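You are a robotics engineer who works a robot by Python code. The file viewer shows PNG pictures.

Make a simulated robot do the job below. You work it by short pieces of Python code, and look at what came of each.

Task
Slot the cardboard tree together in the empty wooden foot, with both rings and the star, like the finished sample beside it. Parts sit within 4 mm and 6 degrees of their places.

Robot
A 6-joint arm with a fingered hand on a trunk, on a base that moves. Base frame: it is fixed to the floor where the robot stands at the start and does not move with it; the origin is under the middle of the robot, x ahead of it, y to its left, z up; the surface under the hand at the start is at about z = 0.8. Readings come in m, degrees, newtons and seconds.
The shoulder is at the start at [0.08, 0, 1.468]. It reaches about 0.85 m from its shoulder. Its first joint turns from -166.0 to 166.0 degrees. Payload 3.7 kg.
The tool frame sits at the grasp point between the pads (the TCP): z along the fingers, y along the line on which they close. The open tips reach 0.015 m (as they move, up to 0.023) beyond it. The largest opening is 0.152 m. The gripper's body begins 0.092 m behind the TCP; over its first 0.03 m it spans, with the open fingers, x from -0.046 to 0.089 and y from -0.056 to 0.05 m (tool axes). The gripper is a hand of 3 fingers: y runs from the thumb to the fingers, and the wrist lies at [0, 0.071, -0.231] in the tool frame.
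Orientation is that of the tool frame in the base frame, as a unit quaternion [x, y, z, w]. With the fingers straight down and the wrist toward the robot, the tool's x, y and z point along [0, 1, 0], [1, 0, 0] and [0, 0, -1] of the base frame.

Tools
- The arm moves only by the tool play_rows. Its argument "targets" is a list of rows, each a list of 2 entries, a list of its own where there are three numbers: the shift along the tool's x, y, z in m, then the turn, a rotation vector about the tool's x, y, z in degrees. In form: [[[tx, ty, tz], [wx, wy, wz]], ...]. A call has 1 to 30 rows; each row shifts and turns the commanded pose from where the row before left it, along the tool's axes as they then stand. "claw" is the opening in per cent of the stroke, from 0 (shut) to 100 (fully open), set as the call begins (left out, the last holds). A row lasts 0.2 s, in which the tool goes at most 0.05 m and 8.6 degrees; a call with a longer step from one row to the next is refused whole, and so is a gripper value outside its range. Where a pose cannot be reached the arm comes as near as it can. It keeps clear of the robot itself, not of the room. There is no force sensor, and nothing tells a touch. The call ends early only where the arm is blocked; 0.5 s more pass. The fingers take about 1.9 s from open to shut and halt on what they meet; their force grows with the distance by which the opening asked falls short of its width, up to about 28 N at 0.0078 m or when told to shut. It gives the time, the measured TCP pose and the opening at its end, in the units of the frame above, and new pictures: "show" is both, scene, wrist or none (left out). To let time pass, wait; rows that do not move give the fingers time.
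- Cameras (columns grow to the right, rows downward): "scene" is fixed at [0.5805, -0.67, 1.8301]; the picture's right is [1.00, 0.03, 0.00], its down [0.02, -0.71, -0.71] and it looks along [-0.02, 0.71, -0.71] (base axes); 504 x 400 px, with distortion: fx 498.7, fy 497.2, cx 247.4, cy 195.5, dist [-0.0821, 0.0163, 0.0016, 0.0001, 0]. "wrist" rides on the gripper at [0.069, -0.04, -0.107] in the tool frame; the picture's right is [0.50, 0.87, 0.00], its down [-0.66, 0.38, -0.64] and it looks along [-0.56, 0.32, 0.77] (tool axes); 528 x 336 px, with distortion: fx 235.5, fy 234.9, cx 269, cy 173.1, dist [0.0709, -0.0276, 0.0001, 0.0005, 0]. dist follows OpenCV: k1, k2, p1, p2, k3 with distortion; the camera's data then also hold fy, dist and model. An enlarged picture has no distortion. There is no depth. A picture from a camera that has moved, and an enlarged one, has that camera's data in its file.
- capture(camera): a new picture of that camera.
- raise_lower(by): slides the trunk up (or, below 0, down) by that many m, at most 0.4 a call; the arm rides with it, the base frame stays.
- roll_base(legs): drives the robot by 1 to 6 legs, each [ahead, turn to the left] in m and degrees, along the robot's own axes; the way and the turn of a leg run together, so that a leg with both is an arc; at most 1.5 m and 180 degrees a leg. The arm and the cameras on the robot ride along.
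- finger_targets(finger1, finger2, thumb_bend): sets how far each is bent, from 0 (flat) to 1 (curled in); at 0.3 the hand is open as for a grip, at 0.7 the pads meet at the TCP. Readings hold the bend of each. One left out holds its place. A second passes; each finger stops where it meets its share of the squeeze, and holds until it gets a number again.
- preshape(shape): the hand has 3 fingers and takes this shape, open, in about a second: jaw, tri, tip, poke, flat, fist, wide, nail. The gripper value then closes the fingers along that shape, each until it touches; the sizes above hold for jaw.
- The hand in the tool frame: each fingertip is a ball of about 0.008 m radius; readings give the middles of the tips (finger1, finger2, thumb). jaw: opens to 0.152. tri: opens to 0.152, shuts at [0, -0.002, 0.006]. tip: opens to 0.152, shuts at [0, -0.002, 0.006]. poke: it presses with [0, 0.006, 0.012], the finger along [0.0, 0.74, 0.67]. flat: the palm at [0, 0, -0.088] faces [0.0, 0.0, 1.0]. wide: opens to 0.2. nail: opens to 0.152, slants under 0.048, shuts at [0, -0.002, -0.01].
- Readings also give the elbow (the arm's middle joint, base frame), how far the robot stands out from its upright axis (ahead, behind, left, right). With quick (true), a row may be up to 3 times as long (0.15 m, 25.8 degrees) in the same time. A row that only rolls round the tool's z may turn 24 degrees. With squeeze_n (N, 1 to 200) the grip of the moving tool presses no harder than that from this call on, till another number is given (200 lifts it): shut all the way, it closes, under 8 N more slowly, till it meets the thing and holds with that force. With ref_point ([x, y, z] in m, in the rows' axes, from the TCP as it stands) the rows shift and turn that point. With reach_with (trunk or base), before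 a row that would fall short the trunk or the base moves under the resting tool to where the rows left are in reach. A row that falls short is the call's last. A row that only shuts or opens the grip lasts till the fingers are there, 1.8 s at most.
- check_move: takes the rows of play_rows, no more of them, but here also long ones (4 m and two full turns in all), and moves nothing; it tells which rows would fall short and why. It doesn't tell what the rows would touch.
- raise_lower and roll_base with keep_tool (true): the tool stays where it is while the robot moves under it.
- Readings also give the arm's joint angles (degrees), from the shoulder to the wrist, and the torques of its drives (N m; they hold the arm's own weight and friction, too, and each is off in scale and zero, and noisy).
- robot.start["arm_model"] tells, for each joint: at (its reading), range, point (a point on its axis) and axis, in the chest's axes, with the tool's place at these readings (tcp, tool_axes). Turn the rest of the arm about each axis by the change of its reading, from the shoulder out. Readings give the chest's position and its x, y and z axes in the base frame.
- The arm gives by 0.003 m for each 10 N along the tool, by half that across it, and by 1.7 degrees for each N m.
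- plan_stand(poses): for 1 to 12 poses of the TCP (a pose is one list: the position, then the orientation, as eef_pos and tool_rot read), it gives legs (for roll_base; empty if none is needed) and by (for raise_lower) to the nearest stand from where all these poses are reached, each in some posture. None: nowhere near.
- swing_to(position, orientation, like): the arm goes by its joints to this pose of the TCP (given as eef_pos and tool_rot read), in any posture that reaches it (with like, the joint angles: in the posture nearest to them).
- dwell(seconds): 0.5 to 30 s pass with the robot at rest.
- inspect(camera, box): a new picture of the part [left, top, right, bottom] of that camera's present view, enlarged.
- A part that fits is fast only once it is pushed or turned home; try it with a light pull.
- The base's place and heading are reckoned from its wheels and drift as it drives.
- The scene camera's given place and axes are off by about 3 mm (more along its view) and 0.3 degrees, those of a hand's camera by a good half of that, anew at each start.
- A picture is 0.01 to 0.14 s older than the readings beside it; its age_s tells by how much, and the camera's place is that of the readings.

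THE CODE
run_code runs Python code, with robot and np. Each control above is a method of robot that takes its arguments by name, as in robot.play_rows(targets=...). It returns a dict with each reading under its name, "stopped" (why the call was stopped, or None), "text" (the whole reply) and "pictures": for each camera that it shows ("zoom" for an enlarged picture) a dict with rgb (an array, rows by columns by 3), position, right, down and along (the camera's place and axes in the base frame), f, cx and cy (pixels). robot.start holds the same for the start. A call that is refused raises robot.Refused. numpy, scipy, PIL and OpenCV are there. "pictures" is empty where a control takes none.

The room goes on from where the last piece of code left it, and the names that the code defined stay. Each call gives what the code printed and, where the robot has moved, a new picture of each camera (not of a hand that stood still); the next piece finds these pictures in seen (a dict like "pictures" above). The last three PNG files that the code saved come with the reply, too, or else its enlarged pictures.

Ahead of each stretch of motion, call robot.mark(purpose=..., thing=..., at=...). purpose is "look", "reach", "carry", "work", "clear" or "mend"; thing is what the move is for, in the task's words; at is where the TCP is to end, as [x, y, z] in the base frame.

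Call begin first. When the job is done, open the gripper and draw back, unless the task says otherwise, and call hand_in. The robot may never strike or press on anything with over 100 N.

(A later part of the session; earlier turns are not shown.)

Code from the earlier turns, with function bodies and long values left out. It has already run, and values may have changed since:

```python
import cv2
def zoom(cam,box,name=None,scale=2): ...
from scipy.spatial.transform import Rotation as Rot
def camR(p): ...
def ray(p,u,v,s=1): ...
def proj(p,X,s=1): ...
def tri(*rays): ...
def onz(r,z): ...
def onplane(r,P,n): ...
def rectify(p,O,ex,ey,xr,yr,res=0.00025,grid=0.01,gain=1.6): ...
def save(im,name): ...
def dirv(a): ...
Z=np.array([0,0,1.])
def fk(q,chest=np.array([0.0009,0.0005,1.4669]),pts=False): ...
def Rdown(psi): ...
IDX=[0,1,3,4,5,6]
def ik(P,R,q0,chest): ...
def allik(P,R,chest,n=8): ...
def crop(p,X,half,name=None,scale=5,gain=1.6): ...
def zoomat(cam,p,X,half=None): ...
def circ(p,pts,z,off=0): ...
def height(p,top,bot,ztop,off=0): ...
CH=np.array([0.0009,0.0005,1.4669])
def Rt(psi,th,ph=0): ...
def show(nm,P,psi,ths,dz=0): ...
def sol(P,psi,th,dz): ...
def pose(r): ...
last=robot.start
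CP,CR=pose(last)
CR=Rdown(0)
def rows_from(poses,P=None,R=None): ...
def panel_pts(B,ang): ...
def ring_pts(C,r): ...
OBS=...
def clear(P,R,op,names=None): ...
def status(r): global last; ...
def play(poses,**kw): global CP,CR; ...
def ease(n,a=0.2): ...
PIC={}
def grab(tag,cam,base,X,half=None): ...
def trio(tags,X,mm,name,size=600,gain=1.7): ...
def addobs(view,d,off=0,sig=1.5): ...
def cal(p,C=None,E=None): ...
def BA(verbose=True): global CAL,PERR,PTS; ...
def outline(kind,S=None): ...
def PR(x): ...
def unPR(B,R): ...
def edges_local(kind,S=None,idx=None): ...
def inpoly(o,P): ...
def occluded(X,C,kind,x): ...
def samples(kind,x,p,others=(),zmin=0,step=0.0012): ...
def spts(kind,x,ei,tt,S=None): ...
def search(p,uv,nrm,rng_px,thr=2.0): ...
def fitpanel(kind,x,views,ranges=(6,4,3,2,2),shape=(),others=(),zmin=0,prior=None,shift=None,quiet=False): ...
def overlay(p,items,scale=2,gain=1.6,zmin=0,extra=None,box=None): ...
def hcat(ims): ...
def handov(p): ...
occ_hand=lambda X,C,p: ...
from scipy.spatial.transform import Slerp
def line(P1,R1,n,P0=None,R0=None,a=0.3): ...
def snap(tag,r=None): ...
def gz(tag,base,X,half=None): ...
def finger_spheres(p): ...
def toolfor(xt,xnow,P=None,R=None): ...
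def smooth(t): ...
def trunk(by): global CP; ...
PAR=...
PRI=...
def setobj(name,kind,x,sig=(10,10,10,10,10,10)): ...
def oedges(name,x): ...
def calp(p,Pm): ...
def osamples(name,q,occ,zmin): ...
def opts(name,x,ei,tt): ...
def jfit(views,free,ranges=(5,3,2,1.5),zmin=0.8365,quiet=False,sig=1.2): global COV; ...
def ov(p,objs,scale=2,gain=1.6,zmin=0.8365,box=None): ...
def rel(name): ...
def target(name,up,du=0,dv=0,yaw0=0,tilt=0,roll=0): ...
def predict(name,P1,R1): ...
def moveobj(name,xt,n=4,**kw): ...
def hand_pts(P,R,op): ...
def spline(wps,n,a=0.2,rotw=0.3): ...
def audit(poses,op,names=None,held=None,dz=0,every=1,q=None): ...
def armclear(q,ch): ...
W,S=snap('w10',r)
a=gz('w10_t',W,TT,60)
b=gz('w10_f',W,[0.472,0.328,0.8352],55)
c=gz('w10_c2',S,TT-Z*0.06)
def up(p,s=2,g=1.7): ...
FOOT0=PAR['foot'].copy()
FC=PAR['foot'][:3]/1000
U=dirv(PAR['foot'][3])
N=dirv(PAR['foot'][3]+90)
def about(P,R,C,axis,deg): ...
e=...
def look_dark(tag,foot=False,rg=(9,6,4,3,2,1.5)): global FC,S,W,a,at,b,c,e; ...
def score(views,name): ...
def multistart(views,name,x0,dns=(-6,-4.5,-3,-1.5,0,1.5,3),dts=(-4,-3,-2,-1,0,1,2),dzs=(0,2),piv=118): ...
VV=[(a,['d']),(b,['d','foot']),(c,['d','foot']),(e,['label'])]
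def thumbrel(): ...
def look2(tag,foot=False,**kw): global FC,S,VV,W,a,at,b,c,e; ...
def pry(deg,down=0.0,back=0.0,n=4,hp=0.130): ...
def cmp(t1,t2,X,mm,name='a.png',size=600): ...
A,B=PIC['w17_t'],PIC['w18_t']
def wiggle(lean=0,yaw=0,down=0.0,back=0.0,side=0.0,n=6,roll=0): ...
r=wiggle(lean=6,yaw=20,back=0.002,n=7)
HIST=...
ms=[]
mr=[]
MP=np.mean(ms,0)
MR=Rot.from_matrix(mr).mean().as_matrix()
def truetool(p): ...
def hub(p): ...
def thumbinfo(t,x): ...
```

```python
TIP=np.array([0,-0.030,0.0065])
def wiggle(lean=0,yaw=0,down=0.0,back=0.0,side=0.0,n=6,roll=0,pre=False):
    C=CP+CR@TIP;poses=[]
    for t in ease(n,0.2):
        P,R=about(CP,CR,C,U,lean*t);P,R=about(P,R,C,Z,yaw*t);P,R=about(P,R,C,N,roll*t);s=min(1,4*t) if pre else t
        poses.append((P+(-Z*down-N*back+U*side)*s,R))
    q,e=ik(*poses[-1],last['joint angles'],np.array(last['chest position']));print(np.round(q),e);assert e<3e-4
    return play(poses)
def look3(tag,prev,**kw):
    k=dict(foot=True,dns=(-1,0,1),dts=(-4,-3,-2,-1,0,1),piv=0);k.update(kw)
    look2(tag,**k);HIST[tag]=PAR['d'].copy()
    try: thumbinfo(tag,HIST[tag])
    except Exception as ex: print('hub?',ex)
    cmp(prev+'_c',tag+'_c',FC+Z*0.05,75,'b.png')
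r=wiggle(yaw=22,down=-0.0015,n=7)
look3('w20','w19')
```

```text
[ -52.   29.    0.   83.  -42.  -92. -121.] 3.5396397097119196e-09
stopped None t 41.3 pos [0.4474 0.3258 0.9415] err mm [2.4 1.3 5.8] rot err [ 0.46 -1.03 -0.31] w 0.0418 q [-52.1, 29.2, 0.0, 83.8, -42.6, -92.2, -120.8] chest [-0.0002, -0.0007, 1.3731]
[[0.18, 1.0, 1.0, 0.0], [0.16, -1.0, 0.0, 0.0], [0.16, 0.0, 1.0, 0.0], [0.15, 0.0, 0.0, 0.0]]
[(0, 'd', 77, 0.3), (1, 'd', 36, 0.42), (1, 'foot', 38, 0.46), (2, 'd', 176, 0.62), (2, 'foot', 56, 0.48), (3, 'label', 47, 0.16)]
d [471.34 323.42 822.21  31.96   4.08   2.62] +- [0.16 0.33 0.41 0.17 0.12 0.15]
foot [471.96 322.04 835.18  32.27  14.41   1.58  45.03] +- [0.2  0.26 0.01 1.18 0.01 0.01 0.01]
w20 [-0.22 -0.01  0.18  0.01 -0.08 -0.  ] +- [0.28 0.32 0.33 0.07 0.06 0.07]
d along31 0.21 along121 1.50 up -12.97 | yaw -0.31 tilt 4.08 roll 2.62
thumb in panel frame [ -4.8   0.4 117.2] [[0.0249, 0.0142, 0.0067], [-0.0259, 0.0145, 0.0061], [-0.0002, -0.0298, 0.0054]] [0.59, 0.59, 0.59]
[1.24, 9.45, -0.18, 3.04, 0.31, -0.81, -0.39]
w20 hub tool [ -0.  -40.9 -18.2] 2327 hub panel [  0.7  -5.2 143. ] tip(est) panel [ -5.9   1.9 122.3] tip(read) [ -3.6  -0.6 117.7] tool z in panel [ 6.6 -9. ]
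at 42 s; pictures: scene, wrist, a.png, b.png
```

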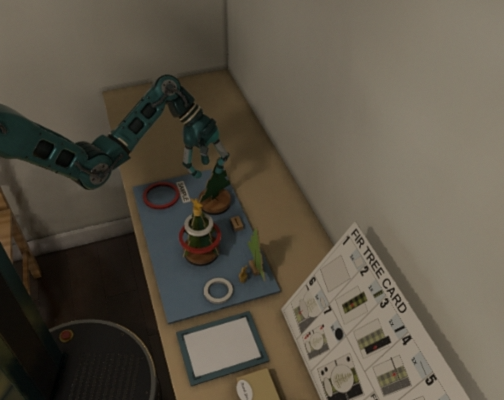

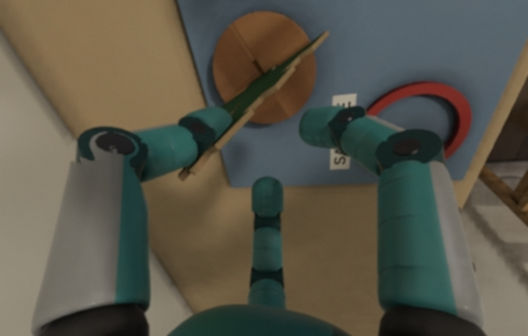

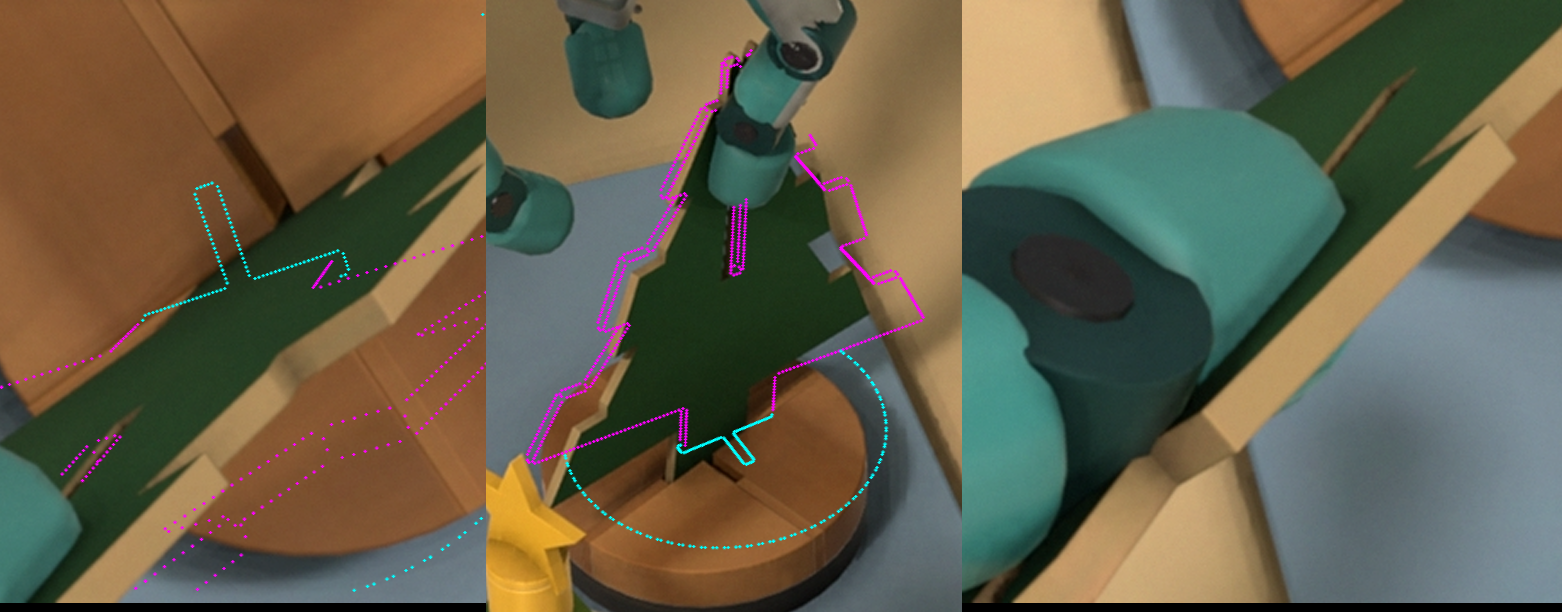

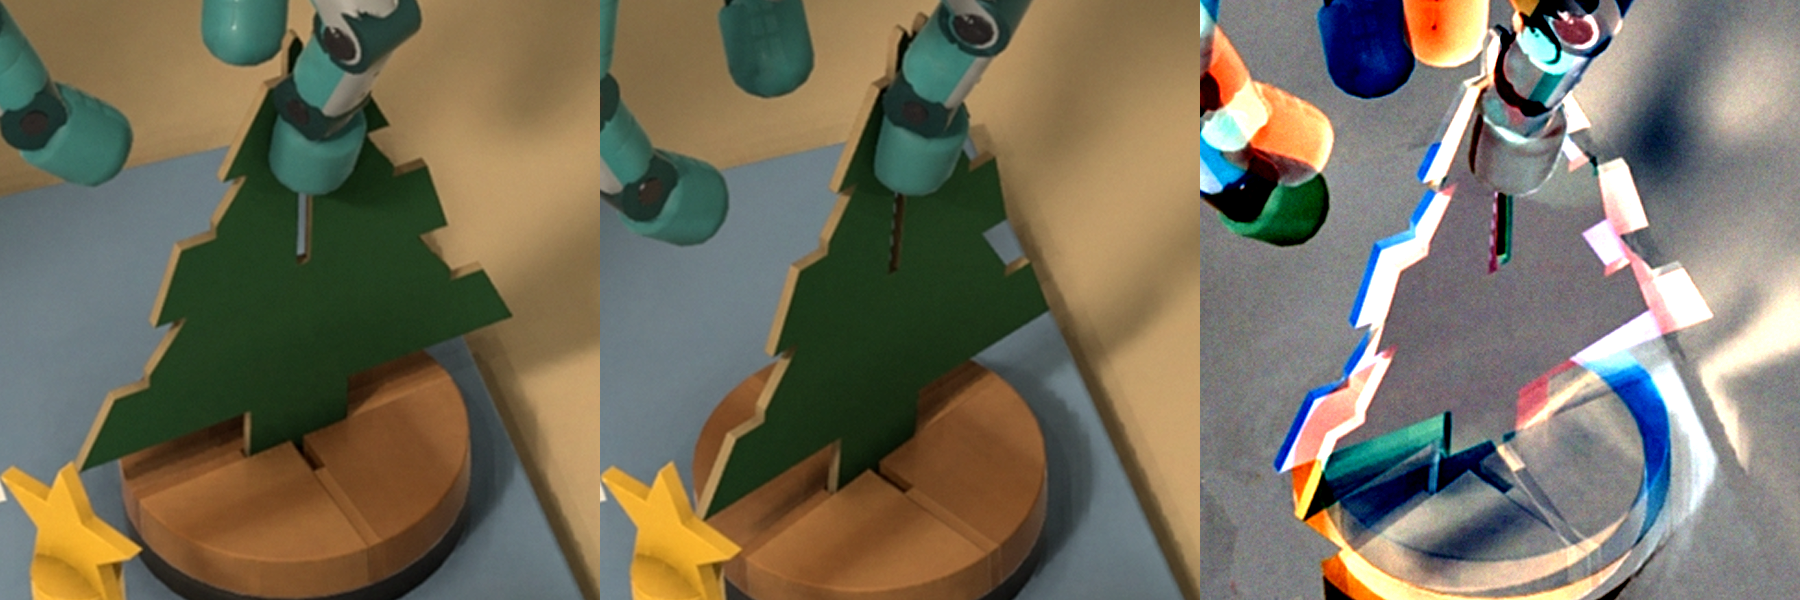

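```python
d=gz('w20_d',S,FC);cq=calp(d,PAR)
A,B=trio(['w19_c','w20_c'],FC+Z*0.05,75,None,600);Bq=calp(B,PAR)
c1=onz(ray(Bq,877-600,470),0.83518);c2=onz(ray(Bq,908-600,487),0.83518);print(c1,c2)
def footsearch(views,x0,dxy=6,dyaw=12):
    best=[];x0=x0.copy()
    for p,_ in views: search(p,np.zeros((1,2)),np.array([[1.,0]]),1)
    for dx in np.arange(-dxy,dxy+.1,1.5):
        for dy in np.arange(-dxy,dxy+.1,1.5):
            x=x0.copy();x[0]+=dx;x[1]+=dy;PAR['foot']=x;best.append((score(views,'foot'),dx,dy,x))
    best.sort(key=lambda t:-t[0]);x0=best[0][3];best=[]
    for dy in np.arange(-dyaw,dyaw+.1,2):
        x=x0.copy();x[3]+=dy;PAR['foot']=x;best.append((score(views,'foot'),dy,0,x))
    best.sort(key=lambda t:-t[0]);PAR['foot']=best[0][3];PRI['foot']=(PAR['foot'].copy(),np.array([5,5,0.01,5,0.01,0.01,0.01]));print(best[0])
f=PAR['foot'].copy();f[:2]=c1[:2]*1000+2.2*dirv(48+45)[:2];f[3]=48
setobj('d','dark',[f[0],f[1],822,48,0,3.5])
footsearch([(d,['foot','d'])],f,3,8)
jfit([(d,['foot','d'])],['foot'],ranges=(5,3,2))
PAR['w20']=np.zeros(6)
f=PAR['foot'];best=[]
for yw in (-1.5,0,1.5):
  for tl in (-2,-1,0,1,2,3):
    for rl in (0,1.5,3,4.5):
        PAR['d']=np.array([f[0],f[1],822,f[3]+yw,tl,rl]);best.append((score(VV,'d'),PAR['d'].copy()))
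best.sort(key=lambda t:-t[0]);print(best[:3]);setobj('d','dark',best[0][1])
jfit(VV+[(d,['foot','d'])],['d','foot'],ranges=(9,7,5,3,2,1.5));rel('d');HIST['w20']=PAR['d'].copy();thumbinfo('w20',PAR['d'])
print('foot moved',PAR['foot'][:4]-FOOT0[:4],np.linalg.norm(PAR['foot'][:2]-FOOT0[:2]))
save(hcat([ov(b,['d','foot'],1.8,box=(100,0,450,335)),ov(c,['d','foot'],1.7,box=(110,20,390,380)),ov(a,['d','foot'],1.8,box=(100,0,450,335))]),'a.png')
```

```text
[0.4688 0.31   0.8352] [0.4771 0.3041 0.8352]
(np.float64(0.7827185712660814), np.float64(0.0), 0, array([467.1614, 312.1722, 835.1792,  48.    ,  14.4079,   1.5806,
        45.0275]))
[(0, 'foot', 190, 0.21), (0, 'd', 257, 0.88)]
foot [466.58 312.63 835.18  48.89  14.41   1.58  45.03] +- [0.08 0.1  0.01 0.85 0.01 0.01 0.01]
[(np.float64(0.5090442655890661), array([466.5768, 312.6282, 822.    ,  47.3855,   3.    ,   4.5   ])), (np.float64(0.45673882635993257), array([466.5768, 312.6282, 822.    ,  47.3855,   3.    ,   3.    ])), (np.float64(0.41549608351933315), array([466.5768, 312.6282, 822.    ,  48.8855,   2.    ,   4.5   ]))]
[(0, 'd', 343, 0.33), (1, 'd', 277, 0.24), (1, 'foot', 153, 0.36), (2, 'd', 557, 0.24), (2, 'foot', 221, 0.27), (3, 'label', 48, 0.2), (4, 'foot', 222, 0.24), (4, 'd', 515, 0.23)]
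d [465.97 312.43 823.1   48.48   2.41   6.61] +- [0.05 0.14 0.15 0.04 0.04 0.06]
foot [466.64 312.67 835.18  47.63  14.41   1.58  45.03] +- [0.05 0.07 0.01 0.37 0.01 0.01 0.01]
w20 [-0.13 -0.14  1.64  0.03 -0.03  0.16] +- [0.16 0.22 0.17 0.05 0.04 0.04]
d along31 -0.63 along121 0.33 up -12.08 | yaw 0.85 tilt 2.41 roll 6.61
w20 hub tool [  0.  -40.9 -18.2] 2327 hub panel [ -1.6  -7.  141. ] tip(est) panel [ -4.    2.5 120.3] tip(read) [ -2.1  -0.3 115.8] tool z in panel [ 8.8 -8.2]
foot moved [  6.7128 -33.6343   0.0013  16.7855] 34.29767407285835
at 42 s; pictures: a.png
```

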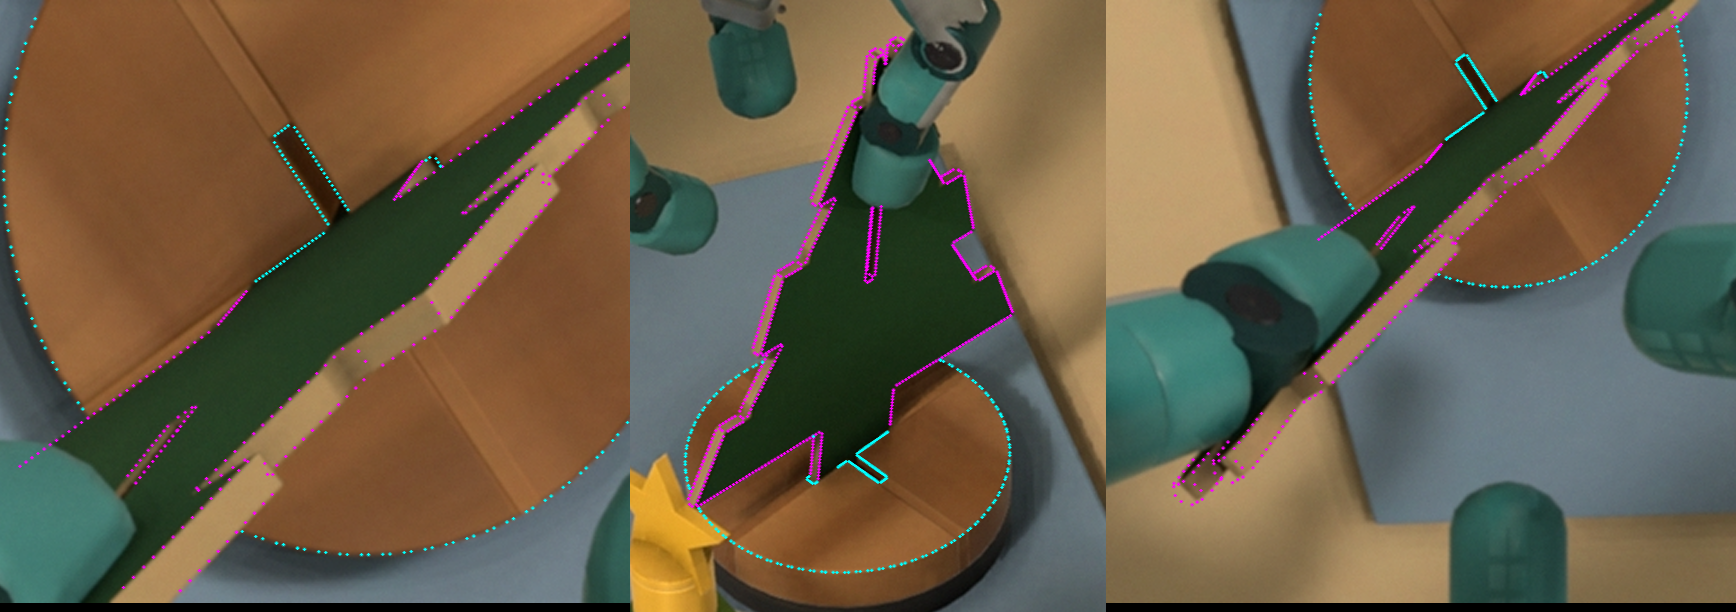

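```python
R16=Rot.from_rotvec(-np.radians([-0.19,-0.47,0.13])).as_matrix()@PIC['w16_wrist']['tool'][1];CP16=np.array([0.4561,0.3449,0.9368])
T16=CP16+R16@TIP;T0=CP+CR@TIP
T1_=T16+np.r_[PAR['foot'][:2]-[472.2,323.4],0]/1000+0.002*N+Z*0.001
print(T0,T1_)
n=11;sl=Slerp([0,1],Rot.from_matrix([CR,R16]));poses=[]
for t in ease(n,0.2):
    R=sl(min(t,1)).as_matrix();T=T0+(T1_-T0)*min(1,1.8*t);poses.append((T-R@TIP,R))
r=play(poses)
def look4(tag,prev,yaws,rolls=(-4,-2,0,2,4),tilts=(-2,0,2),dxy=6):
    global a,b,c,d,e,W,S,at,FC,VV,U,N
    W,S=snap(tag);P,R=pose(last);TT=P+R@np.array(last['fingertips'][2])
    a=gz(tag+'_a',W,FC+Z*0.085,130);b=gz(tag+'_b',W,FC,70);c=gz(tag+'_c',S,FC+Z*0.05);e=gz(tag+'_l',W,[0.371,0.36,0.8115],60);at=gz(tag+'_t',W,TT,60);d=gz(tag+'_d',S,FC)
    VV=[(a,['d']),(b,['d','foot']),(c,['d','foot']),(e,['label'])]
    jfit([(e,['label'])],[],quiet=True,ranges=(8,4,2))
    footsearch([(d,['foot'])],PAR['foot'],dxy,0)
    f=PAR['foot'].copy();best=[]
    for p,_ in VV: search(p,np.zeros((1,2)),np.array([[1.,0]]),1)
    for yw in yaws:
        for tl in tilts:
            for rl in rolls:
                PAR['d']=np.array([f[0],f[1],821.8,yw,tl,rl]);best.append((score([VV[0],VV[2]],'d'),PAR['d'].copy()))
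    best.sort(key=lambda t:-t[0]);print(best[0]);setobj('d','dark',best[0][1])
    jfit([VV[0],(b,['d']),(c,['d']),VV[3]],['d'],ranges=(12,9,6,4),quiet=True)
    PAR['foot'][3]=PAR['d'][3];PRI['foot']=(PAR['foot'].copy(),np.array([5,5,0.01,5,0.01,0.01,0.01]))
    jfit(VV+[(d,['foot','d'])],['d','foot'],ranges=(6,4,3,2,1.5));rel('d');HIST[tag]=PAR['d'].copy()
    try: thumbinfo(tag,PAR['d'])
    except Exception as ex: print('hub?',ex)
    FC=PAR['foot'][:3]/1000;U=dirv(PAR['foot'][3]);N=dirv(PAR['foot'][3]+90)
    print('foot moved',PAR['foot'][:4]-FOOT0[:4],'torques',last['joint torques'],last['fingertips'][2])
    save(hcat([ov(b,['d','foot'],1.8,box=(130,0,400,335)),ov(c,['d','foot'],1.7,box=(110,20,390,380)),up(at,1.8)[:,150:750]]),'a.png')
look4('w21','w20',yaws=range(28,50,3))
```

```text
[0.4742 0.3156 0.9321] [0.4652 0.3098 0.9342]
stopped None t 44.2 pos [0.4518 0.3379 0.9414] err mm [2.3 2.  3.6] rot err [ 0.07 -0.98  0.41] w 0.0395 q [-52.2, 44.5, 0.0, 55.1, -46.1, -111.7, -82.7] chest [-0.0001, -0.0003, 1.3731]
(np.float64(0.25760837532933206), np.float64(0.0), 0, array([466.6391, 314.167 , 835.1801,  47.63  ,  14.4086,   1.5823,
        45.03  ]))
(np.float64(0.24191718054061845), array([466.6391, 314.167 , 821.8   ,  34.    ,   0.    ,  -4.    ]))
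[(0, 'd', 139, 0.55), (1, 'd', 50, 0.63), (1, 'foot', 12, 0.6), (2, 'd', 176, 0.53), (2, 'foot', 70, 0.44), (3, 'label', 155, 0.06), (4, 'foot', 78, 0.58), (4, 'd', 161, 0.59)]
d [465.3  315.51 821.14  31.28   1.55  -1.66] +- [0.11 0.18 0.22 0.13 0.08 0.09]
foot [466.68 313.36 835.18  35.04  14.41   1.58  45.03] +- [0.11 0.17 0.01 0.95 0.01 0.01 0.01]
w21 [ 0.38 -0.03 -0.45  0.07  0.09  0.07] +- [0.31 0.32 0.28 0.08 0.06 0.06]
d along31 0.11 along121 2.56 up -14.04 | yaw -3.76 tilt 1.55 roll -1.66
w21 hub tool [ -0.  -39.6 -18. ] 2202 hub panel [  4.1  -7.9 141.7] tip(est) panel [  3.3   3.1 121.6] tip(read) [  3.9   0.7 116.9] tool z in panel [-1.9 -7.4]
foot moved [  6.7548 -32.9422   0.0013   4.1996] torques [2.01, 14.76, -0.27, 3.29, -0.12, -0.54, -0.21] [-0.0007, -0.0278, 0.0055]
at 44 s; pictures: scene, wrist, a.png
```

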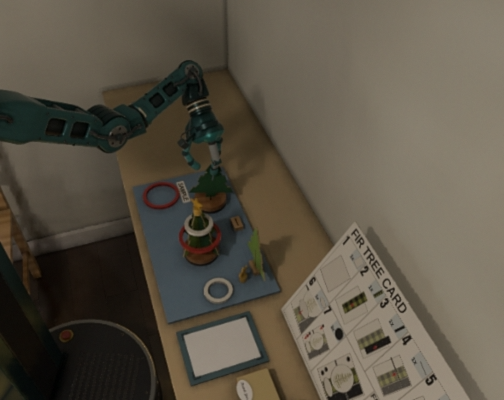

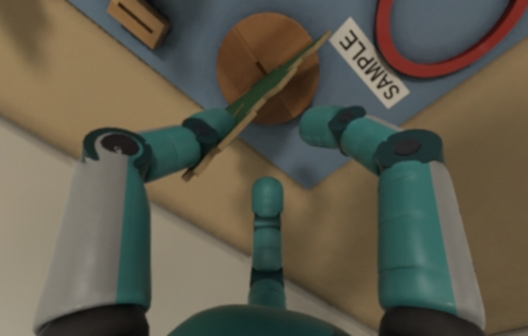

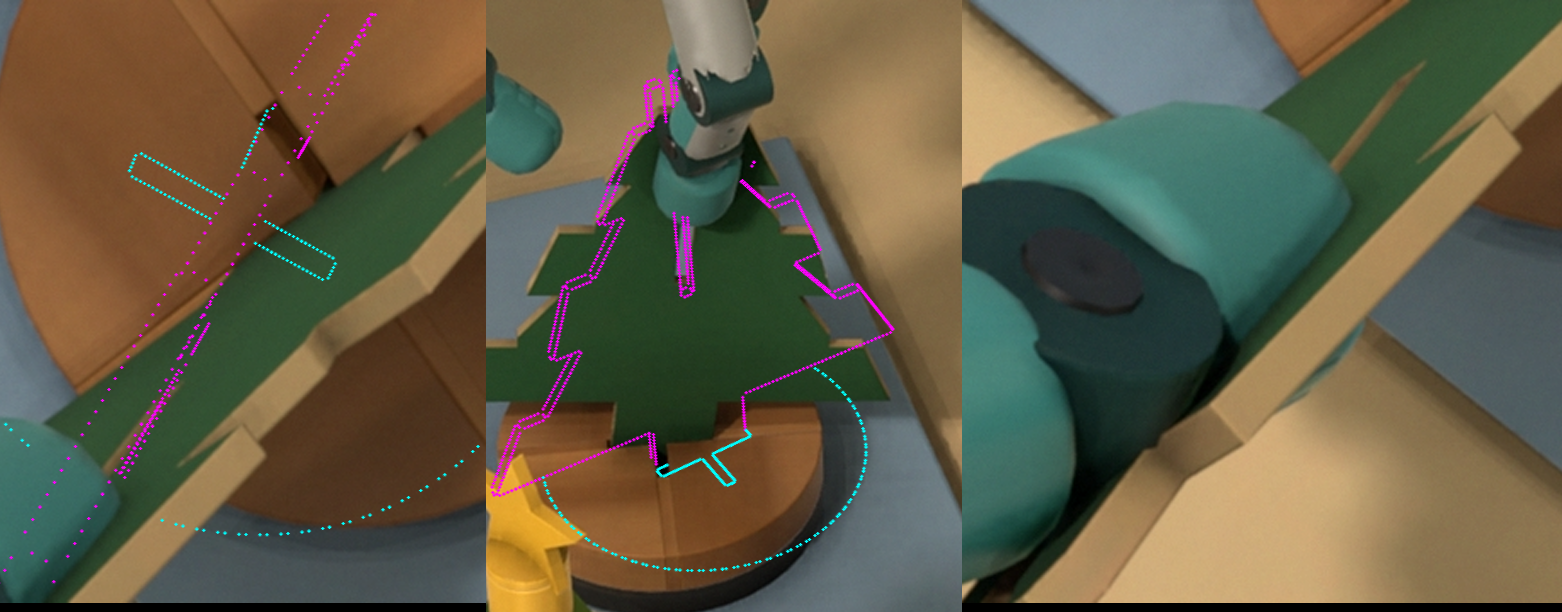

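```python
def relpose(tag,x):
    P,R=truetool(PIC[tag+'_t']);B,Rp=PR(x);return R.T@(B-P),R.T@Rp
def refit(tag,x0):
    global FC,U,N
    setobj('d','dark',x0)
    jfit([VV[0],(b,['d']),(c,['d']),VV[3]],['d'],ranges=(14,10,7,5,4),quiet=True)
    B,Rp=PR(PAR['d']);m=(B+Rp@[0,0,0.012])*1000
    PAR['foot'][:2]=m[:2];PAR['foot'][3]=PAR['d'][3];PRI['foot']=(PAR['foot'].copy(),np.array([5,5,0.01,5,0.01,0.01,0.01]))
    jfit(VV+[(d,['foot','d'])],['d','foot'],ranges=(8,6,4,3,2,1.5));rel('d');HIST[tag]=PAR['d'].copy()
    try: thumbinfo(tag,PAR['d'])
    except Exception as ex: print('hub?',ex)
    FC=PAR['foot'][:3]/1000;U=dirv(PAR['foot'][3]);N=dirv(PAR['foot'][3]+90)
    print('foot moved',PAR['foot'][:4]-FOOT0[:4],'torques',last['joint torques'],last['fingertips'][2])
    save(hcat([ov(b,['d','foot'],1.8,box=(130,0,400,335)),ov(c,['d','foot'],1.7,box=(80,20,390,380)),up(at,1.8)[:,150:750]]),'a.png')
PAR['w21']=np.zeros(6);jfit([(e,['label'])],[],quiet=True,ranges=(8,4,2))
bo,Ro=relpose('w20',HIST['w20']);P,R=truetool(at);x0=unPR(P+R@bo,R@Ro);print(x0)
refit('w21',x0)
```

```text
[455.3905 316.1003 823.2256   7.1682   2.7568   6.7834]
[(0, 'd', 330, 0.39), (1, 'd', 274, 0.25), (1, 'foot', 137, 0.25), (2, 'd', 627, 0.42), (2, 'foot', 176, 0.23), (3, 'label', 155, 0.12), (4, 'foot', 174, 0.22), (4, 'd', 612, 0.38)]
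d [453.07 318.28 823.45   8.46   3.29   7.2 ] +- [0.07 0.09 0.13 0.05 0.06 0.05]
foot [453.99 318.04 835.18   8.33  14.41   1.58  45.03] +- [0.05 0.07 0.01 0.37 0.01 0.01 0.01]
w21 [ 0.33  0.28 -0.36  0.17  0.07  0.12] +- [0.21 0.22 0.16 0.06 0.04 0.04]
d along31 -0.88 along121 0.37 up -11.73 | yaw 0.14 tilt 3.29 roll 7.20
w21 hub tool [ -0.  -39.6 -18. ] 2202 hub panel [ -1.3  -7.3 140.8] tip(est) panel [ -3.4   2.1 120. ] tip(read) [ -1.3   0.  115.6] tool z in panel [ 9.  -8.8]
foot moved [ -5.9317 -28.2632   0.0011 -22.5175] torques [2.01, 14.76, -0.27, 3.29, -0.12, -0.54, -0.21] [-0.0007, -0.0278, 0.0055]
at 44 s; pictures: a.png
```

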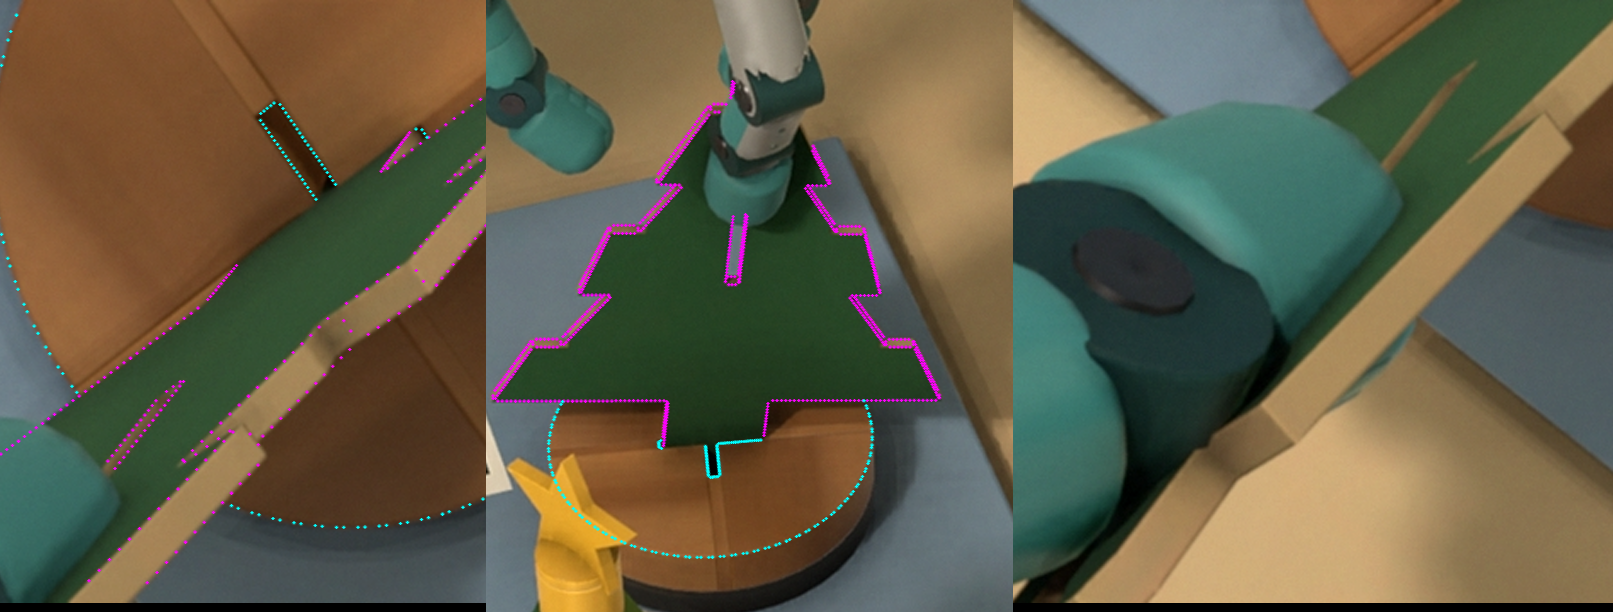

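```python
Pt,Rtt=truetool(PIC['w14_t']);CP14=np.array([0.4545,0.3476,0.9569]);BIAS=Pt-CP14;print('bias',BIAS)
bo,Ro=relpose('w21',HIST['w21'])
def tool_for_panel(x):
    B,Rp=PR(x);R=Rp@Ro.T;return B-R@bo-BIAS,R
x0=HIST['w21'].copy();xa=np.array([454.0,318.0,822.2,8.3,0,0]);xb=np.array([459.0,334.0,822.2,30.8,0,0])
poses=[];n=13
Pn,Rn=tool_for_panel(x0);dP=CP-Pn;dR=Rot.from_matrix(CR@Rn.T).as_rotvec();print(dP,np.degrees(dR))
for t in ease(n,0.2):
    s1=smooth(t/0.55);s2=smooth((t-0.25)/0.75);x=x0+(xa-x0)*s1+(xb-xa)*s2;P,R=tool_for_panel(x);k=1-smooth(t/0.35)
    poses.append((P+dP*k,Rot.from_rotvec(dR*k).as_matrix()@R))
OBS['dark']=OBS['dark'][:1]*0
audit(poses,0.042,['sample','light'],every=3)
```

```text
bias [ 0.0021  0.0008 -0.0001]
[-0.0001 -0.0007 -0.003 ] [-0.0125  0.8159 -0.3554]
0 [0.449 0.336 0.938] {'sample': 114, 'light': 197, 'wall': 201, 'mat': 106}  [ -52   45   54  -45 -112  -82] 
3 [0.443 0.338 0.939] {'sample': 121, 'light': 206, 'wall': 209, 'mat': 106}  [ -54   43   57  -49 -113  -81] 
6 [0.434 0.344 0.938] {'sample': 123, 'light': 217, 'wall': 225, 'mat': 103}  [ -58   38   65  -54 -109  -85] 
9 [0.433 0.348 0.938] {'sample': 114, 'light': 223, 'wall': 237, 'mat': 103}  [ -58   33   73  -54 -103  -95] 
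12 [0.432 0.349 0.938] {'sample': 112, 'light': 224, 'wall': 234, 'mat': 103}  [ -58   32   75  -53 -101  -97] 
max step 0.004251606796140254 4.251711599284718
at 44 s; pictures: none, as the robot has not moved
```

```python
r=play(poses)
def look5(tag,prev):
    global a,b,c,d,e,W,S,at,VV,bo,Ro
    W,S=snap(tag);P,R=pose(last);TT=P+R@np.array(last['fingertips'][2]);F=np.r_[TT[:2],0.8352]
    a=gz(tag+'_a',W,F+Z*0.085,130);b=gz(tag+'_b',W,F,70);c=gz(tag+'_c',S,F+Z*0.05);e=gz(tag+'_l',W,[0.371,0.36,0.8115],60);at=gz(tag+'_t',W,TT,60);d=gz(tag+'_d',S,F)
    VV=[(a,['d']),(b,['d','foot']),(c,['d','foot']),(e,['label'])]
    jfit([(e,['label'])],[],quiet=True,ranges=(8,4,2))
    P,R=truetool(at);x0=unPR(P+R@bo,R@Ro)
    for p,_ in VV: search(p,np.zeros((1,2)),np.array([[1.,0]]),1)
    cands=[x0,HIST[prev].copy()]
    for xx in list(cands):
        B,Rp=PR(xx)
        for dt in (-3,-1.5,0,1.5,3):
            for dr in (-3,-1.5,0,1.5,3):
                for piv in (0,0.116):
                    y=xx.copy();y[4]+=dt;y[5]+=dr;_,R2=PR(y);y[:3]=(B+(Rp-R2)@[0,0,piv])*1000;cands.append(y)
    sc=[]
    for y in cands: PAR['d']=y;sc.append(score([VV[0],VV[2]],'d'))
    print('start score',max(sc));refit(tag,cands[int(np.argmax(sc))]);bo,Ro=relpose(tag,HIST[tag])
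look5('w22','w21')
```

```text
stopped None t 47.1 pos [0.4333 0.3477 0.9386] err mm [ 0.8 -1.   1. ] rot err [-0.18  0.04 -0.49] w 0.0431 q [-58.2, 32.7, 0.0, 74.5, -53.4, -101.3, -97.2] chest [0.0005, -0.0004, 1.3733]
start score 0.4107999114931248
[(0, 'd', 374, 0.44), (1, 'd', 290, 0.24), (1, 'foot', 180, 0.26), (2, 'd', 597, 0.28), (2, 'foot', 207, 0.29), (3, 'label', 83, 0.15), (4, 'foot', 207, 0.28), (4, 'd', 567, 0.29)]
d [461.58 324.59 822.65  29.6   -2.77   1.04] +- [0.06 0.1  0.12 0.06 0.07 0.05]
foot [461.09 324.55 835.18  29.22  14.41   1.59  45.03] +- [0.05 0.07 0.01 0.24 0.01 0.01 0.01]
w22 [ 1.34 -0.15  0.94  0.08  0.    0.12] +- [0.18 0.22 0.17 0.06 0.04 0.06]
d along31 0.45 along121 -0.20 up -12.53 | yaw 0.38 tilt -2.77 roll 1.04
w22 hub tool [ -0.  -41.8 -18.3] 2276 hub panel [ -1.9  -7.9 140.8] tip(est) panel [ -3.8   2.4 120.4] tip(read) [ -2.   -1.5 114.8] tool z in panel [ 9.9 -6.1]
foot moved [  1.1655 -21.7541   0.002   -1.6201] torques [0.24, 16.02, -0.14, 5.55, -0.71, 0.43, 0.12] [0.0006, -0.0316, 0.0065]
at 47 s; pictures: scene, wrist, a.png
```

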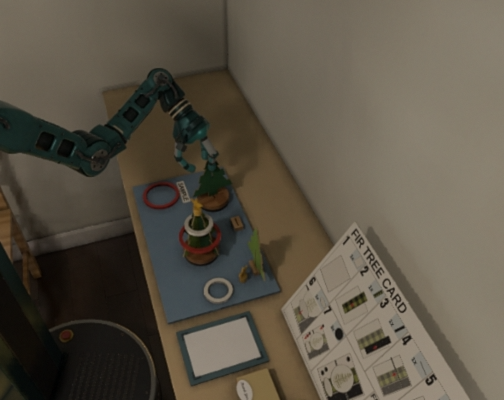

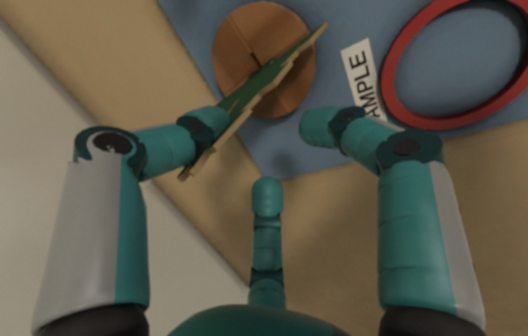

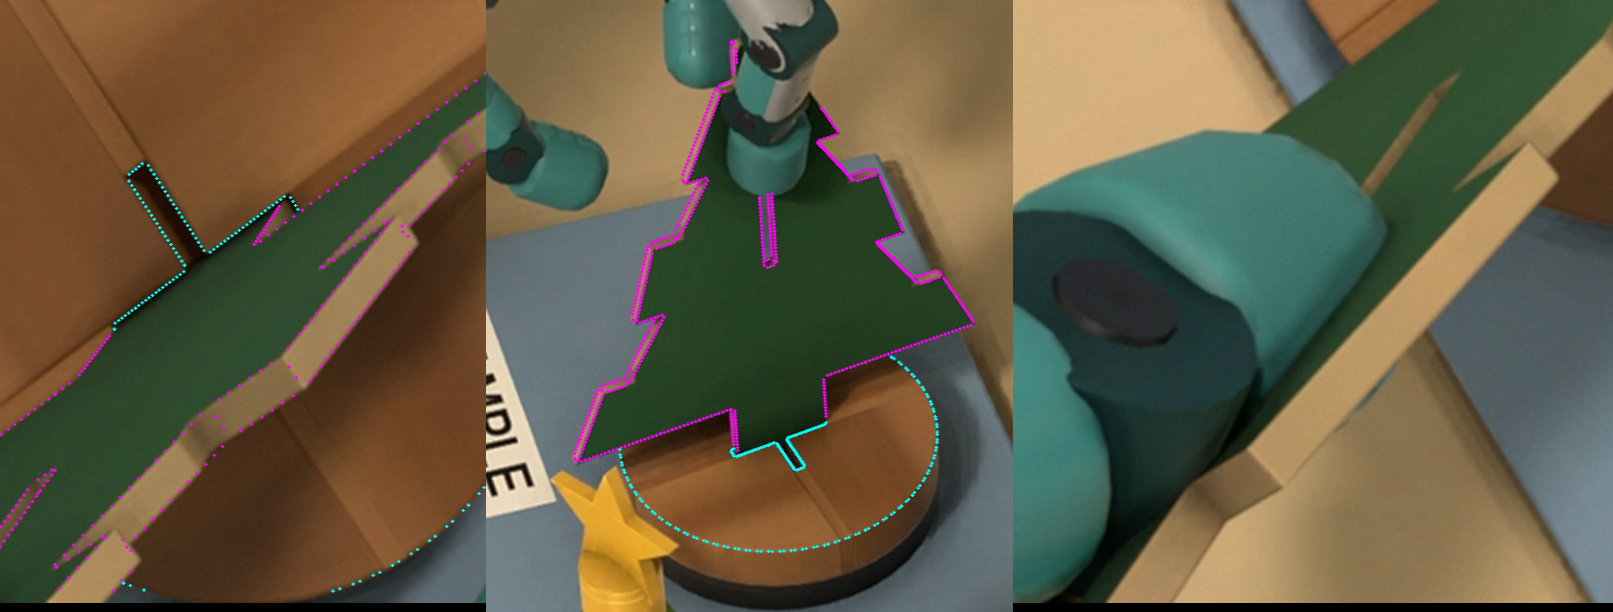

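```python
n=8;poses=[(CP-Z*0.0105*t-(N*0.0105+U*0.002)*min(1,1.3*t),CR) for t in ease(n,0.2)]
r=play(poses)
look5('w23','w22')
```

```text
stopped None t 49.2 pos [0.4378 0.3393 0.9366] err mm [1.9 0.8 9.5] rot err [-0.07 -1.3  -0.08] w 0.0424 q [-57.6, 31.2, 0.0, 76.0, -54.2, -99.8, -97.1] chest [-0.003, -0.001, 1.3741]
start score 0.4241622144868319
[(0, 'd', 378, 0.45), (1, 'd', 303, 0.23), (1, 'foot', 150, 0.31), (2, 'd', 590, 0.28), (2, 'foot', 201, 0.34), (3, 'label', 67, 0.15), (4, 'foot', 198, 0.27), (4, 'd', 551, 0.3)]
d [461.19 324.63 821.75  30.45   0.82   0.52] +- [0.06 0.11 0.13 0.06 0.07 0.05]
foot [461.16 324.42 835.18  29.53  14.41   1.59  45.03] +- [0.05 0.07 0.01 0.32 0.01 0.01 0.01]
w23 [-0.03  0.83  0.13  0.05 -0.14  0.09] +- [0.2  0.22 0.18 0.06 0.04 0.06]
d along31 0.12 along121 0.17 up -13.44 | yaw 0.92 tilt 0.82 roll 0.52
w23 hub tool [  0.  -40.4 -18.8] 2277 hub panel [ -2.   -7.4 140.6] tip(est) panel [ -3.5   1.4 119.5] tip(read) [ -2.   -0.6 114.9] tool z in panel [ 10.8 -10.3]
foot moved [  1.2381 -21.8819   0.0025  -1.3119] torques [0.85, 7.58, -0.09, 1.27, 1.2, -0.65, -0.46] [-0.0001, -0.0282, 0.0048]
at 49 s; pictures: scene, wrist, a.png
```

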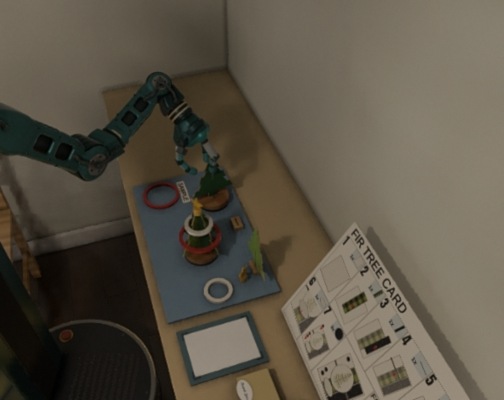

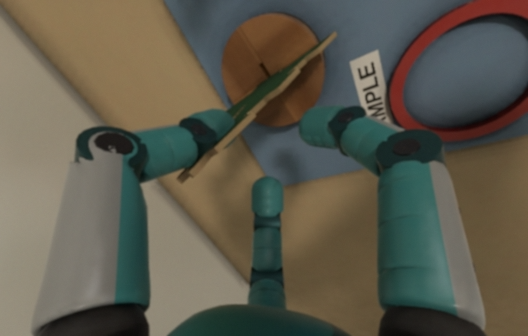

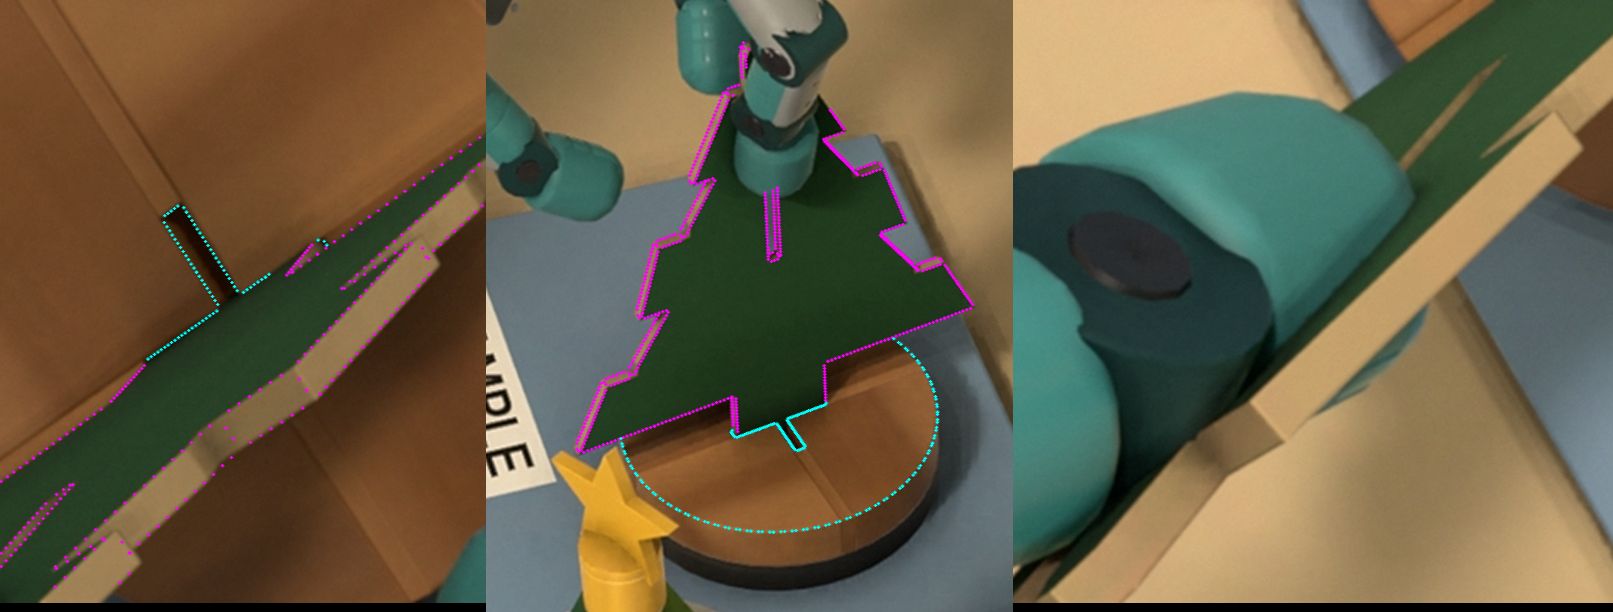

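```python
n=7;poses=[(CP-Z*0.008*t-(N*0.007+U*0.001)*min(1,1.3*t),CR) for t in ease(n,0.2)]
r=play(poses)
look5('w24','w23')
```

```text
stopped None t 50.9 pos [0.4388 0.3352 0.936 ] err mm [ 0.4  3.3 16.9] rot err [-0.16 -2.12 -0.18] w 0.0419 q [-57.2, 30.7, 0.0, 76.2, -54.6, -99.3, -97.1] chest [-0.0033, -0.0015, 1.374]
start score 0.8439981541190718
[(0, 'd', 349, 0.39), (1, 'd', 308, 0.29), (1, 'foot', 144, 0.23), (2, 'd', 587, 0.26), (2, 'foot', 152, 0.48), (3, 'label', 64, 0.13), (4, 'foot', 152, 0.3), (4, 'd', 566, 0.25)]
d [461.18 323.81 822.18  30.44   3.34   0.03] +- [0.06 0.14 0.15 0.06 0.06 0.05]
foot [461.38 323.59 835.18  30.36  14.41   1.59  45.03] +- [0.06 0.09 0.01 0.31 0.01 0.01 0.01]
w24 [ 0.55 -0.16  0.55  0.08  0.05  0.11] +- [0.2  0.21 0.17 0.06 0.04 0.06]
d along31 -0.07 along121 0.29 up -13.00 | yaw 0.08 tilt 3.34 roll 0.03
w24 hub tool [  0.  -40.7 -18.2] 2196 hub panel [ -1.4  -6.5 139.9] tip(est) panel [ -2.9   1.2 118.4] tip(read) [ -1.7  -0.7 114.4] tool z in panel [ 10.5 -13.3]
foot moved [  1.4571 -22.7072   0.0031  -0.4889] torques [2.22, 0.02, -0.12, -2.25, 2.29, -1.14, -0.42] [-0.0001, -0.0282, 0.0048]
at 51 s; pictures: scene, wrist, a.png
```

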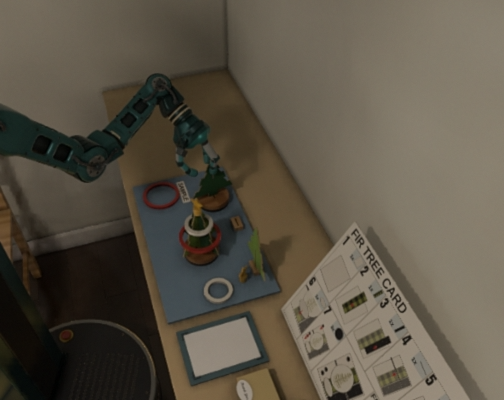

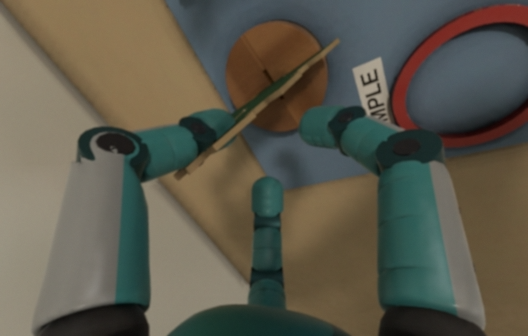

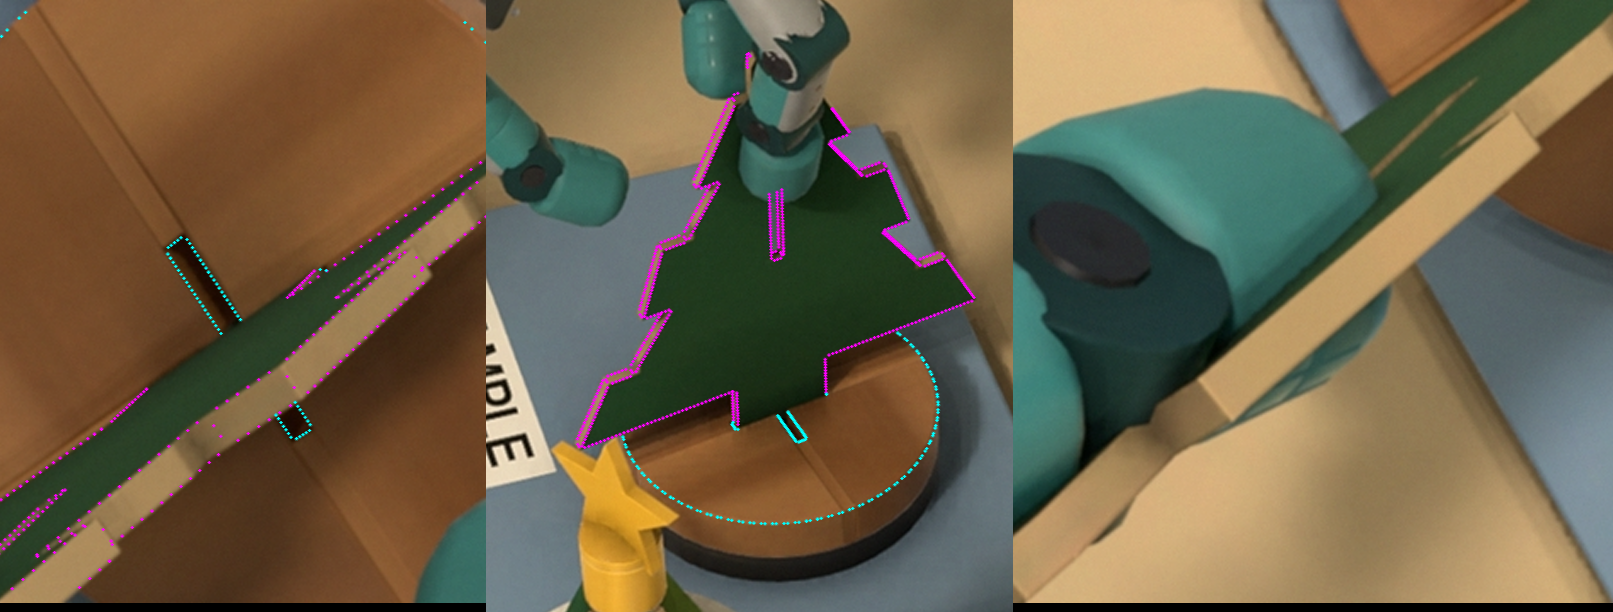

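```python
def jac(q,ch,X):
    J=np.zeros((6,6));p0,R0=fk(q,ch);loc=R0.T@(X-p0)
    for k,i in enumerate(IDX):
        q2=np.array(q,float);q2[i]+=0.01;p,R=fk(q2,ch);J[:3,k]=(p+R@loc-X)/np.radians(0.01);J[3:,k]=Rot.from_matrix(R@R0.T).as_rotvec()/np.radians(0.01)
    return J
# gravity model from unloaded readings
def gcols(q):
    ch=CH;Jp=fk(q,ch,True);p,R=fk(q,ch);cols=[]
    for X,upto in [(Jp[3],2),(Jp[5],3),(p+R@np.array([0,0.015,-0.15]),6)]:
        J=jac(q,ch,X)[2].copy();J[upto:]=0;cols.append(J)
    return np.array(cols).T
FREE=[(robot.start['joint angles'],robot.start['joint torques']),([-49.8,50.2,0,40.9,-38.3,-105.1,-78.2],[0.84,18.87,-0.28,4.72,-0.52,-0.19,0.03]),([-52.0,49.9,0,48.1,-44.0,-112.1,-81.1],[0.55,18.4,-0.19,5.19,-0.72,-0.34,-0.09]),([-50.3,46.6,0,54.1,-40.7,-111.3,-82.9],[0.81,17.8,-0.13,4.76,-0.52,-0.08,0.05]),([-50.0,46.1,0,54.0,-39.8,-110.5,-82.4],[0.62,19.01,-0.1,4.94,-0.52,-0.08,0.05])]
A_=np.vstack([gcols(q) for q,t in FREE]);b_=np.concatenate([np.array(t)[IDX] for q,t in FREE]);SG=np.array([.6,.7,.4,.15,.15,.08]);w_=np.tile(1/SG,len(FREE));w_[::6]=0
GM=np.linalg.lstsq(A_*w_[:,None],b_*w_,rcond=None)[0];OFF=(b_-A_@GM).reshape(-1,6).mean(0);print(GM,OFF)
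def wrench(q=None,t=None,X=None,ms=0.3):
    q=last['joint angles'] if q is None else q;t=last['joint torques'] if t is None else t;ch=np.array(last['chest position'])
    p,R=fk(q,ch);X=p+R@TIP if X is None else p+R@X;J=jac(q,ch,X);dt=np.array(t)[IDX]-gcols(q)@GM-OFF
    A=np.vstack([J.T/SG[:,None],np.c_[np.zeros((3,3)),np.eye(3)/ms]]);w=np.linalg.lstsq(A,np.r_[dt/SG,0,0,0],rcond=None)[0]
    print('hand pushes: U %.1f N %.1f Z %.1f | moments U %.2f N %.2f Z %.2f'%(w[:3]@U,w[:3]@N,w[2],w[3:]@U,w[3:]@N,w[5]))
wrench()
wrench([-57.6,31.2,0,76.0,-54.2,-99.8,-97.1],[0.85,7.58,-0.09,1.27,1.2,-0.65,-0.46])
wrench([-58.2,32.7,0,74.5,-53.4,-101.3,-97.2],[0.24,16.02,-0.14,5.55,-0.71,0.43,0.12])
wrench([-52.2,44.5,0,55.1,-46.1,-111.7,-82.7],[2.01,14.76,-0.27,3.29,-0.12,-0.54,-0.21])
wrench([-52.1,29.2,0,83.8,-42.6,-92.2,-120.8],[1.24,9.45,-0.18,3.04,0.31,-0.81,-0.39])
wrench([-53.1,37.6,0,68.3,-47.5,-101.9,-100.2],[1.39,8.71,-0.16,2.0,0.58,-1.14,-0.86])
wrench([-54.3,52.1,0,36.2,-49.0,-107.5,-74.4],[0.81,13.14,-0.24,2.87,0.64,0.35,0.06])
```

```text
[29.155   8.8105 10.9582] [ 0.7213  0.0114 -0.0041 -0.0022 -0.0427  0.0084]
hand pushes: U -0.6 N -4.3 Z -27.6 | moments U -0.14 N -0.18 Z 0.23
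hand pushes: U -1.4 N -1.0 Z -13.7 | moments U -0.04 N 0.09 Z 0.26
hand pushes: U 0.6 N 0.9 Z 0.4 | moments U -0.02 N -0.07 Z 0.02
hand pushes: U -1.5 N -2.1 Z -5.1 | moments U 0.19 N 0.14 Z 0.01
hand pushes: U -3.3 N -1.3 Z -7.1 | moments U 0.14 N 0.04 Z 0.26
hand pushes: U -4.8 N -2.5 Z -9.9 | moments U 0.10 N 0.16 Z 0.49
hand pushes: U 0.4 N -0.4 Z -11.5 | moments U -0.04 N -0.05 Z 0.04
at 51 s; pictures: none, as the robot has not moved
```

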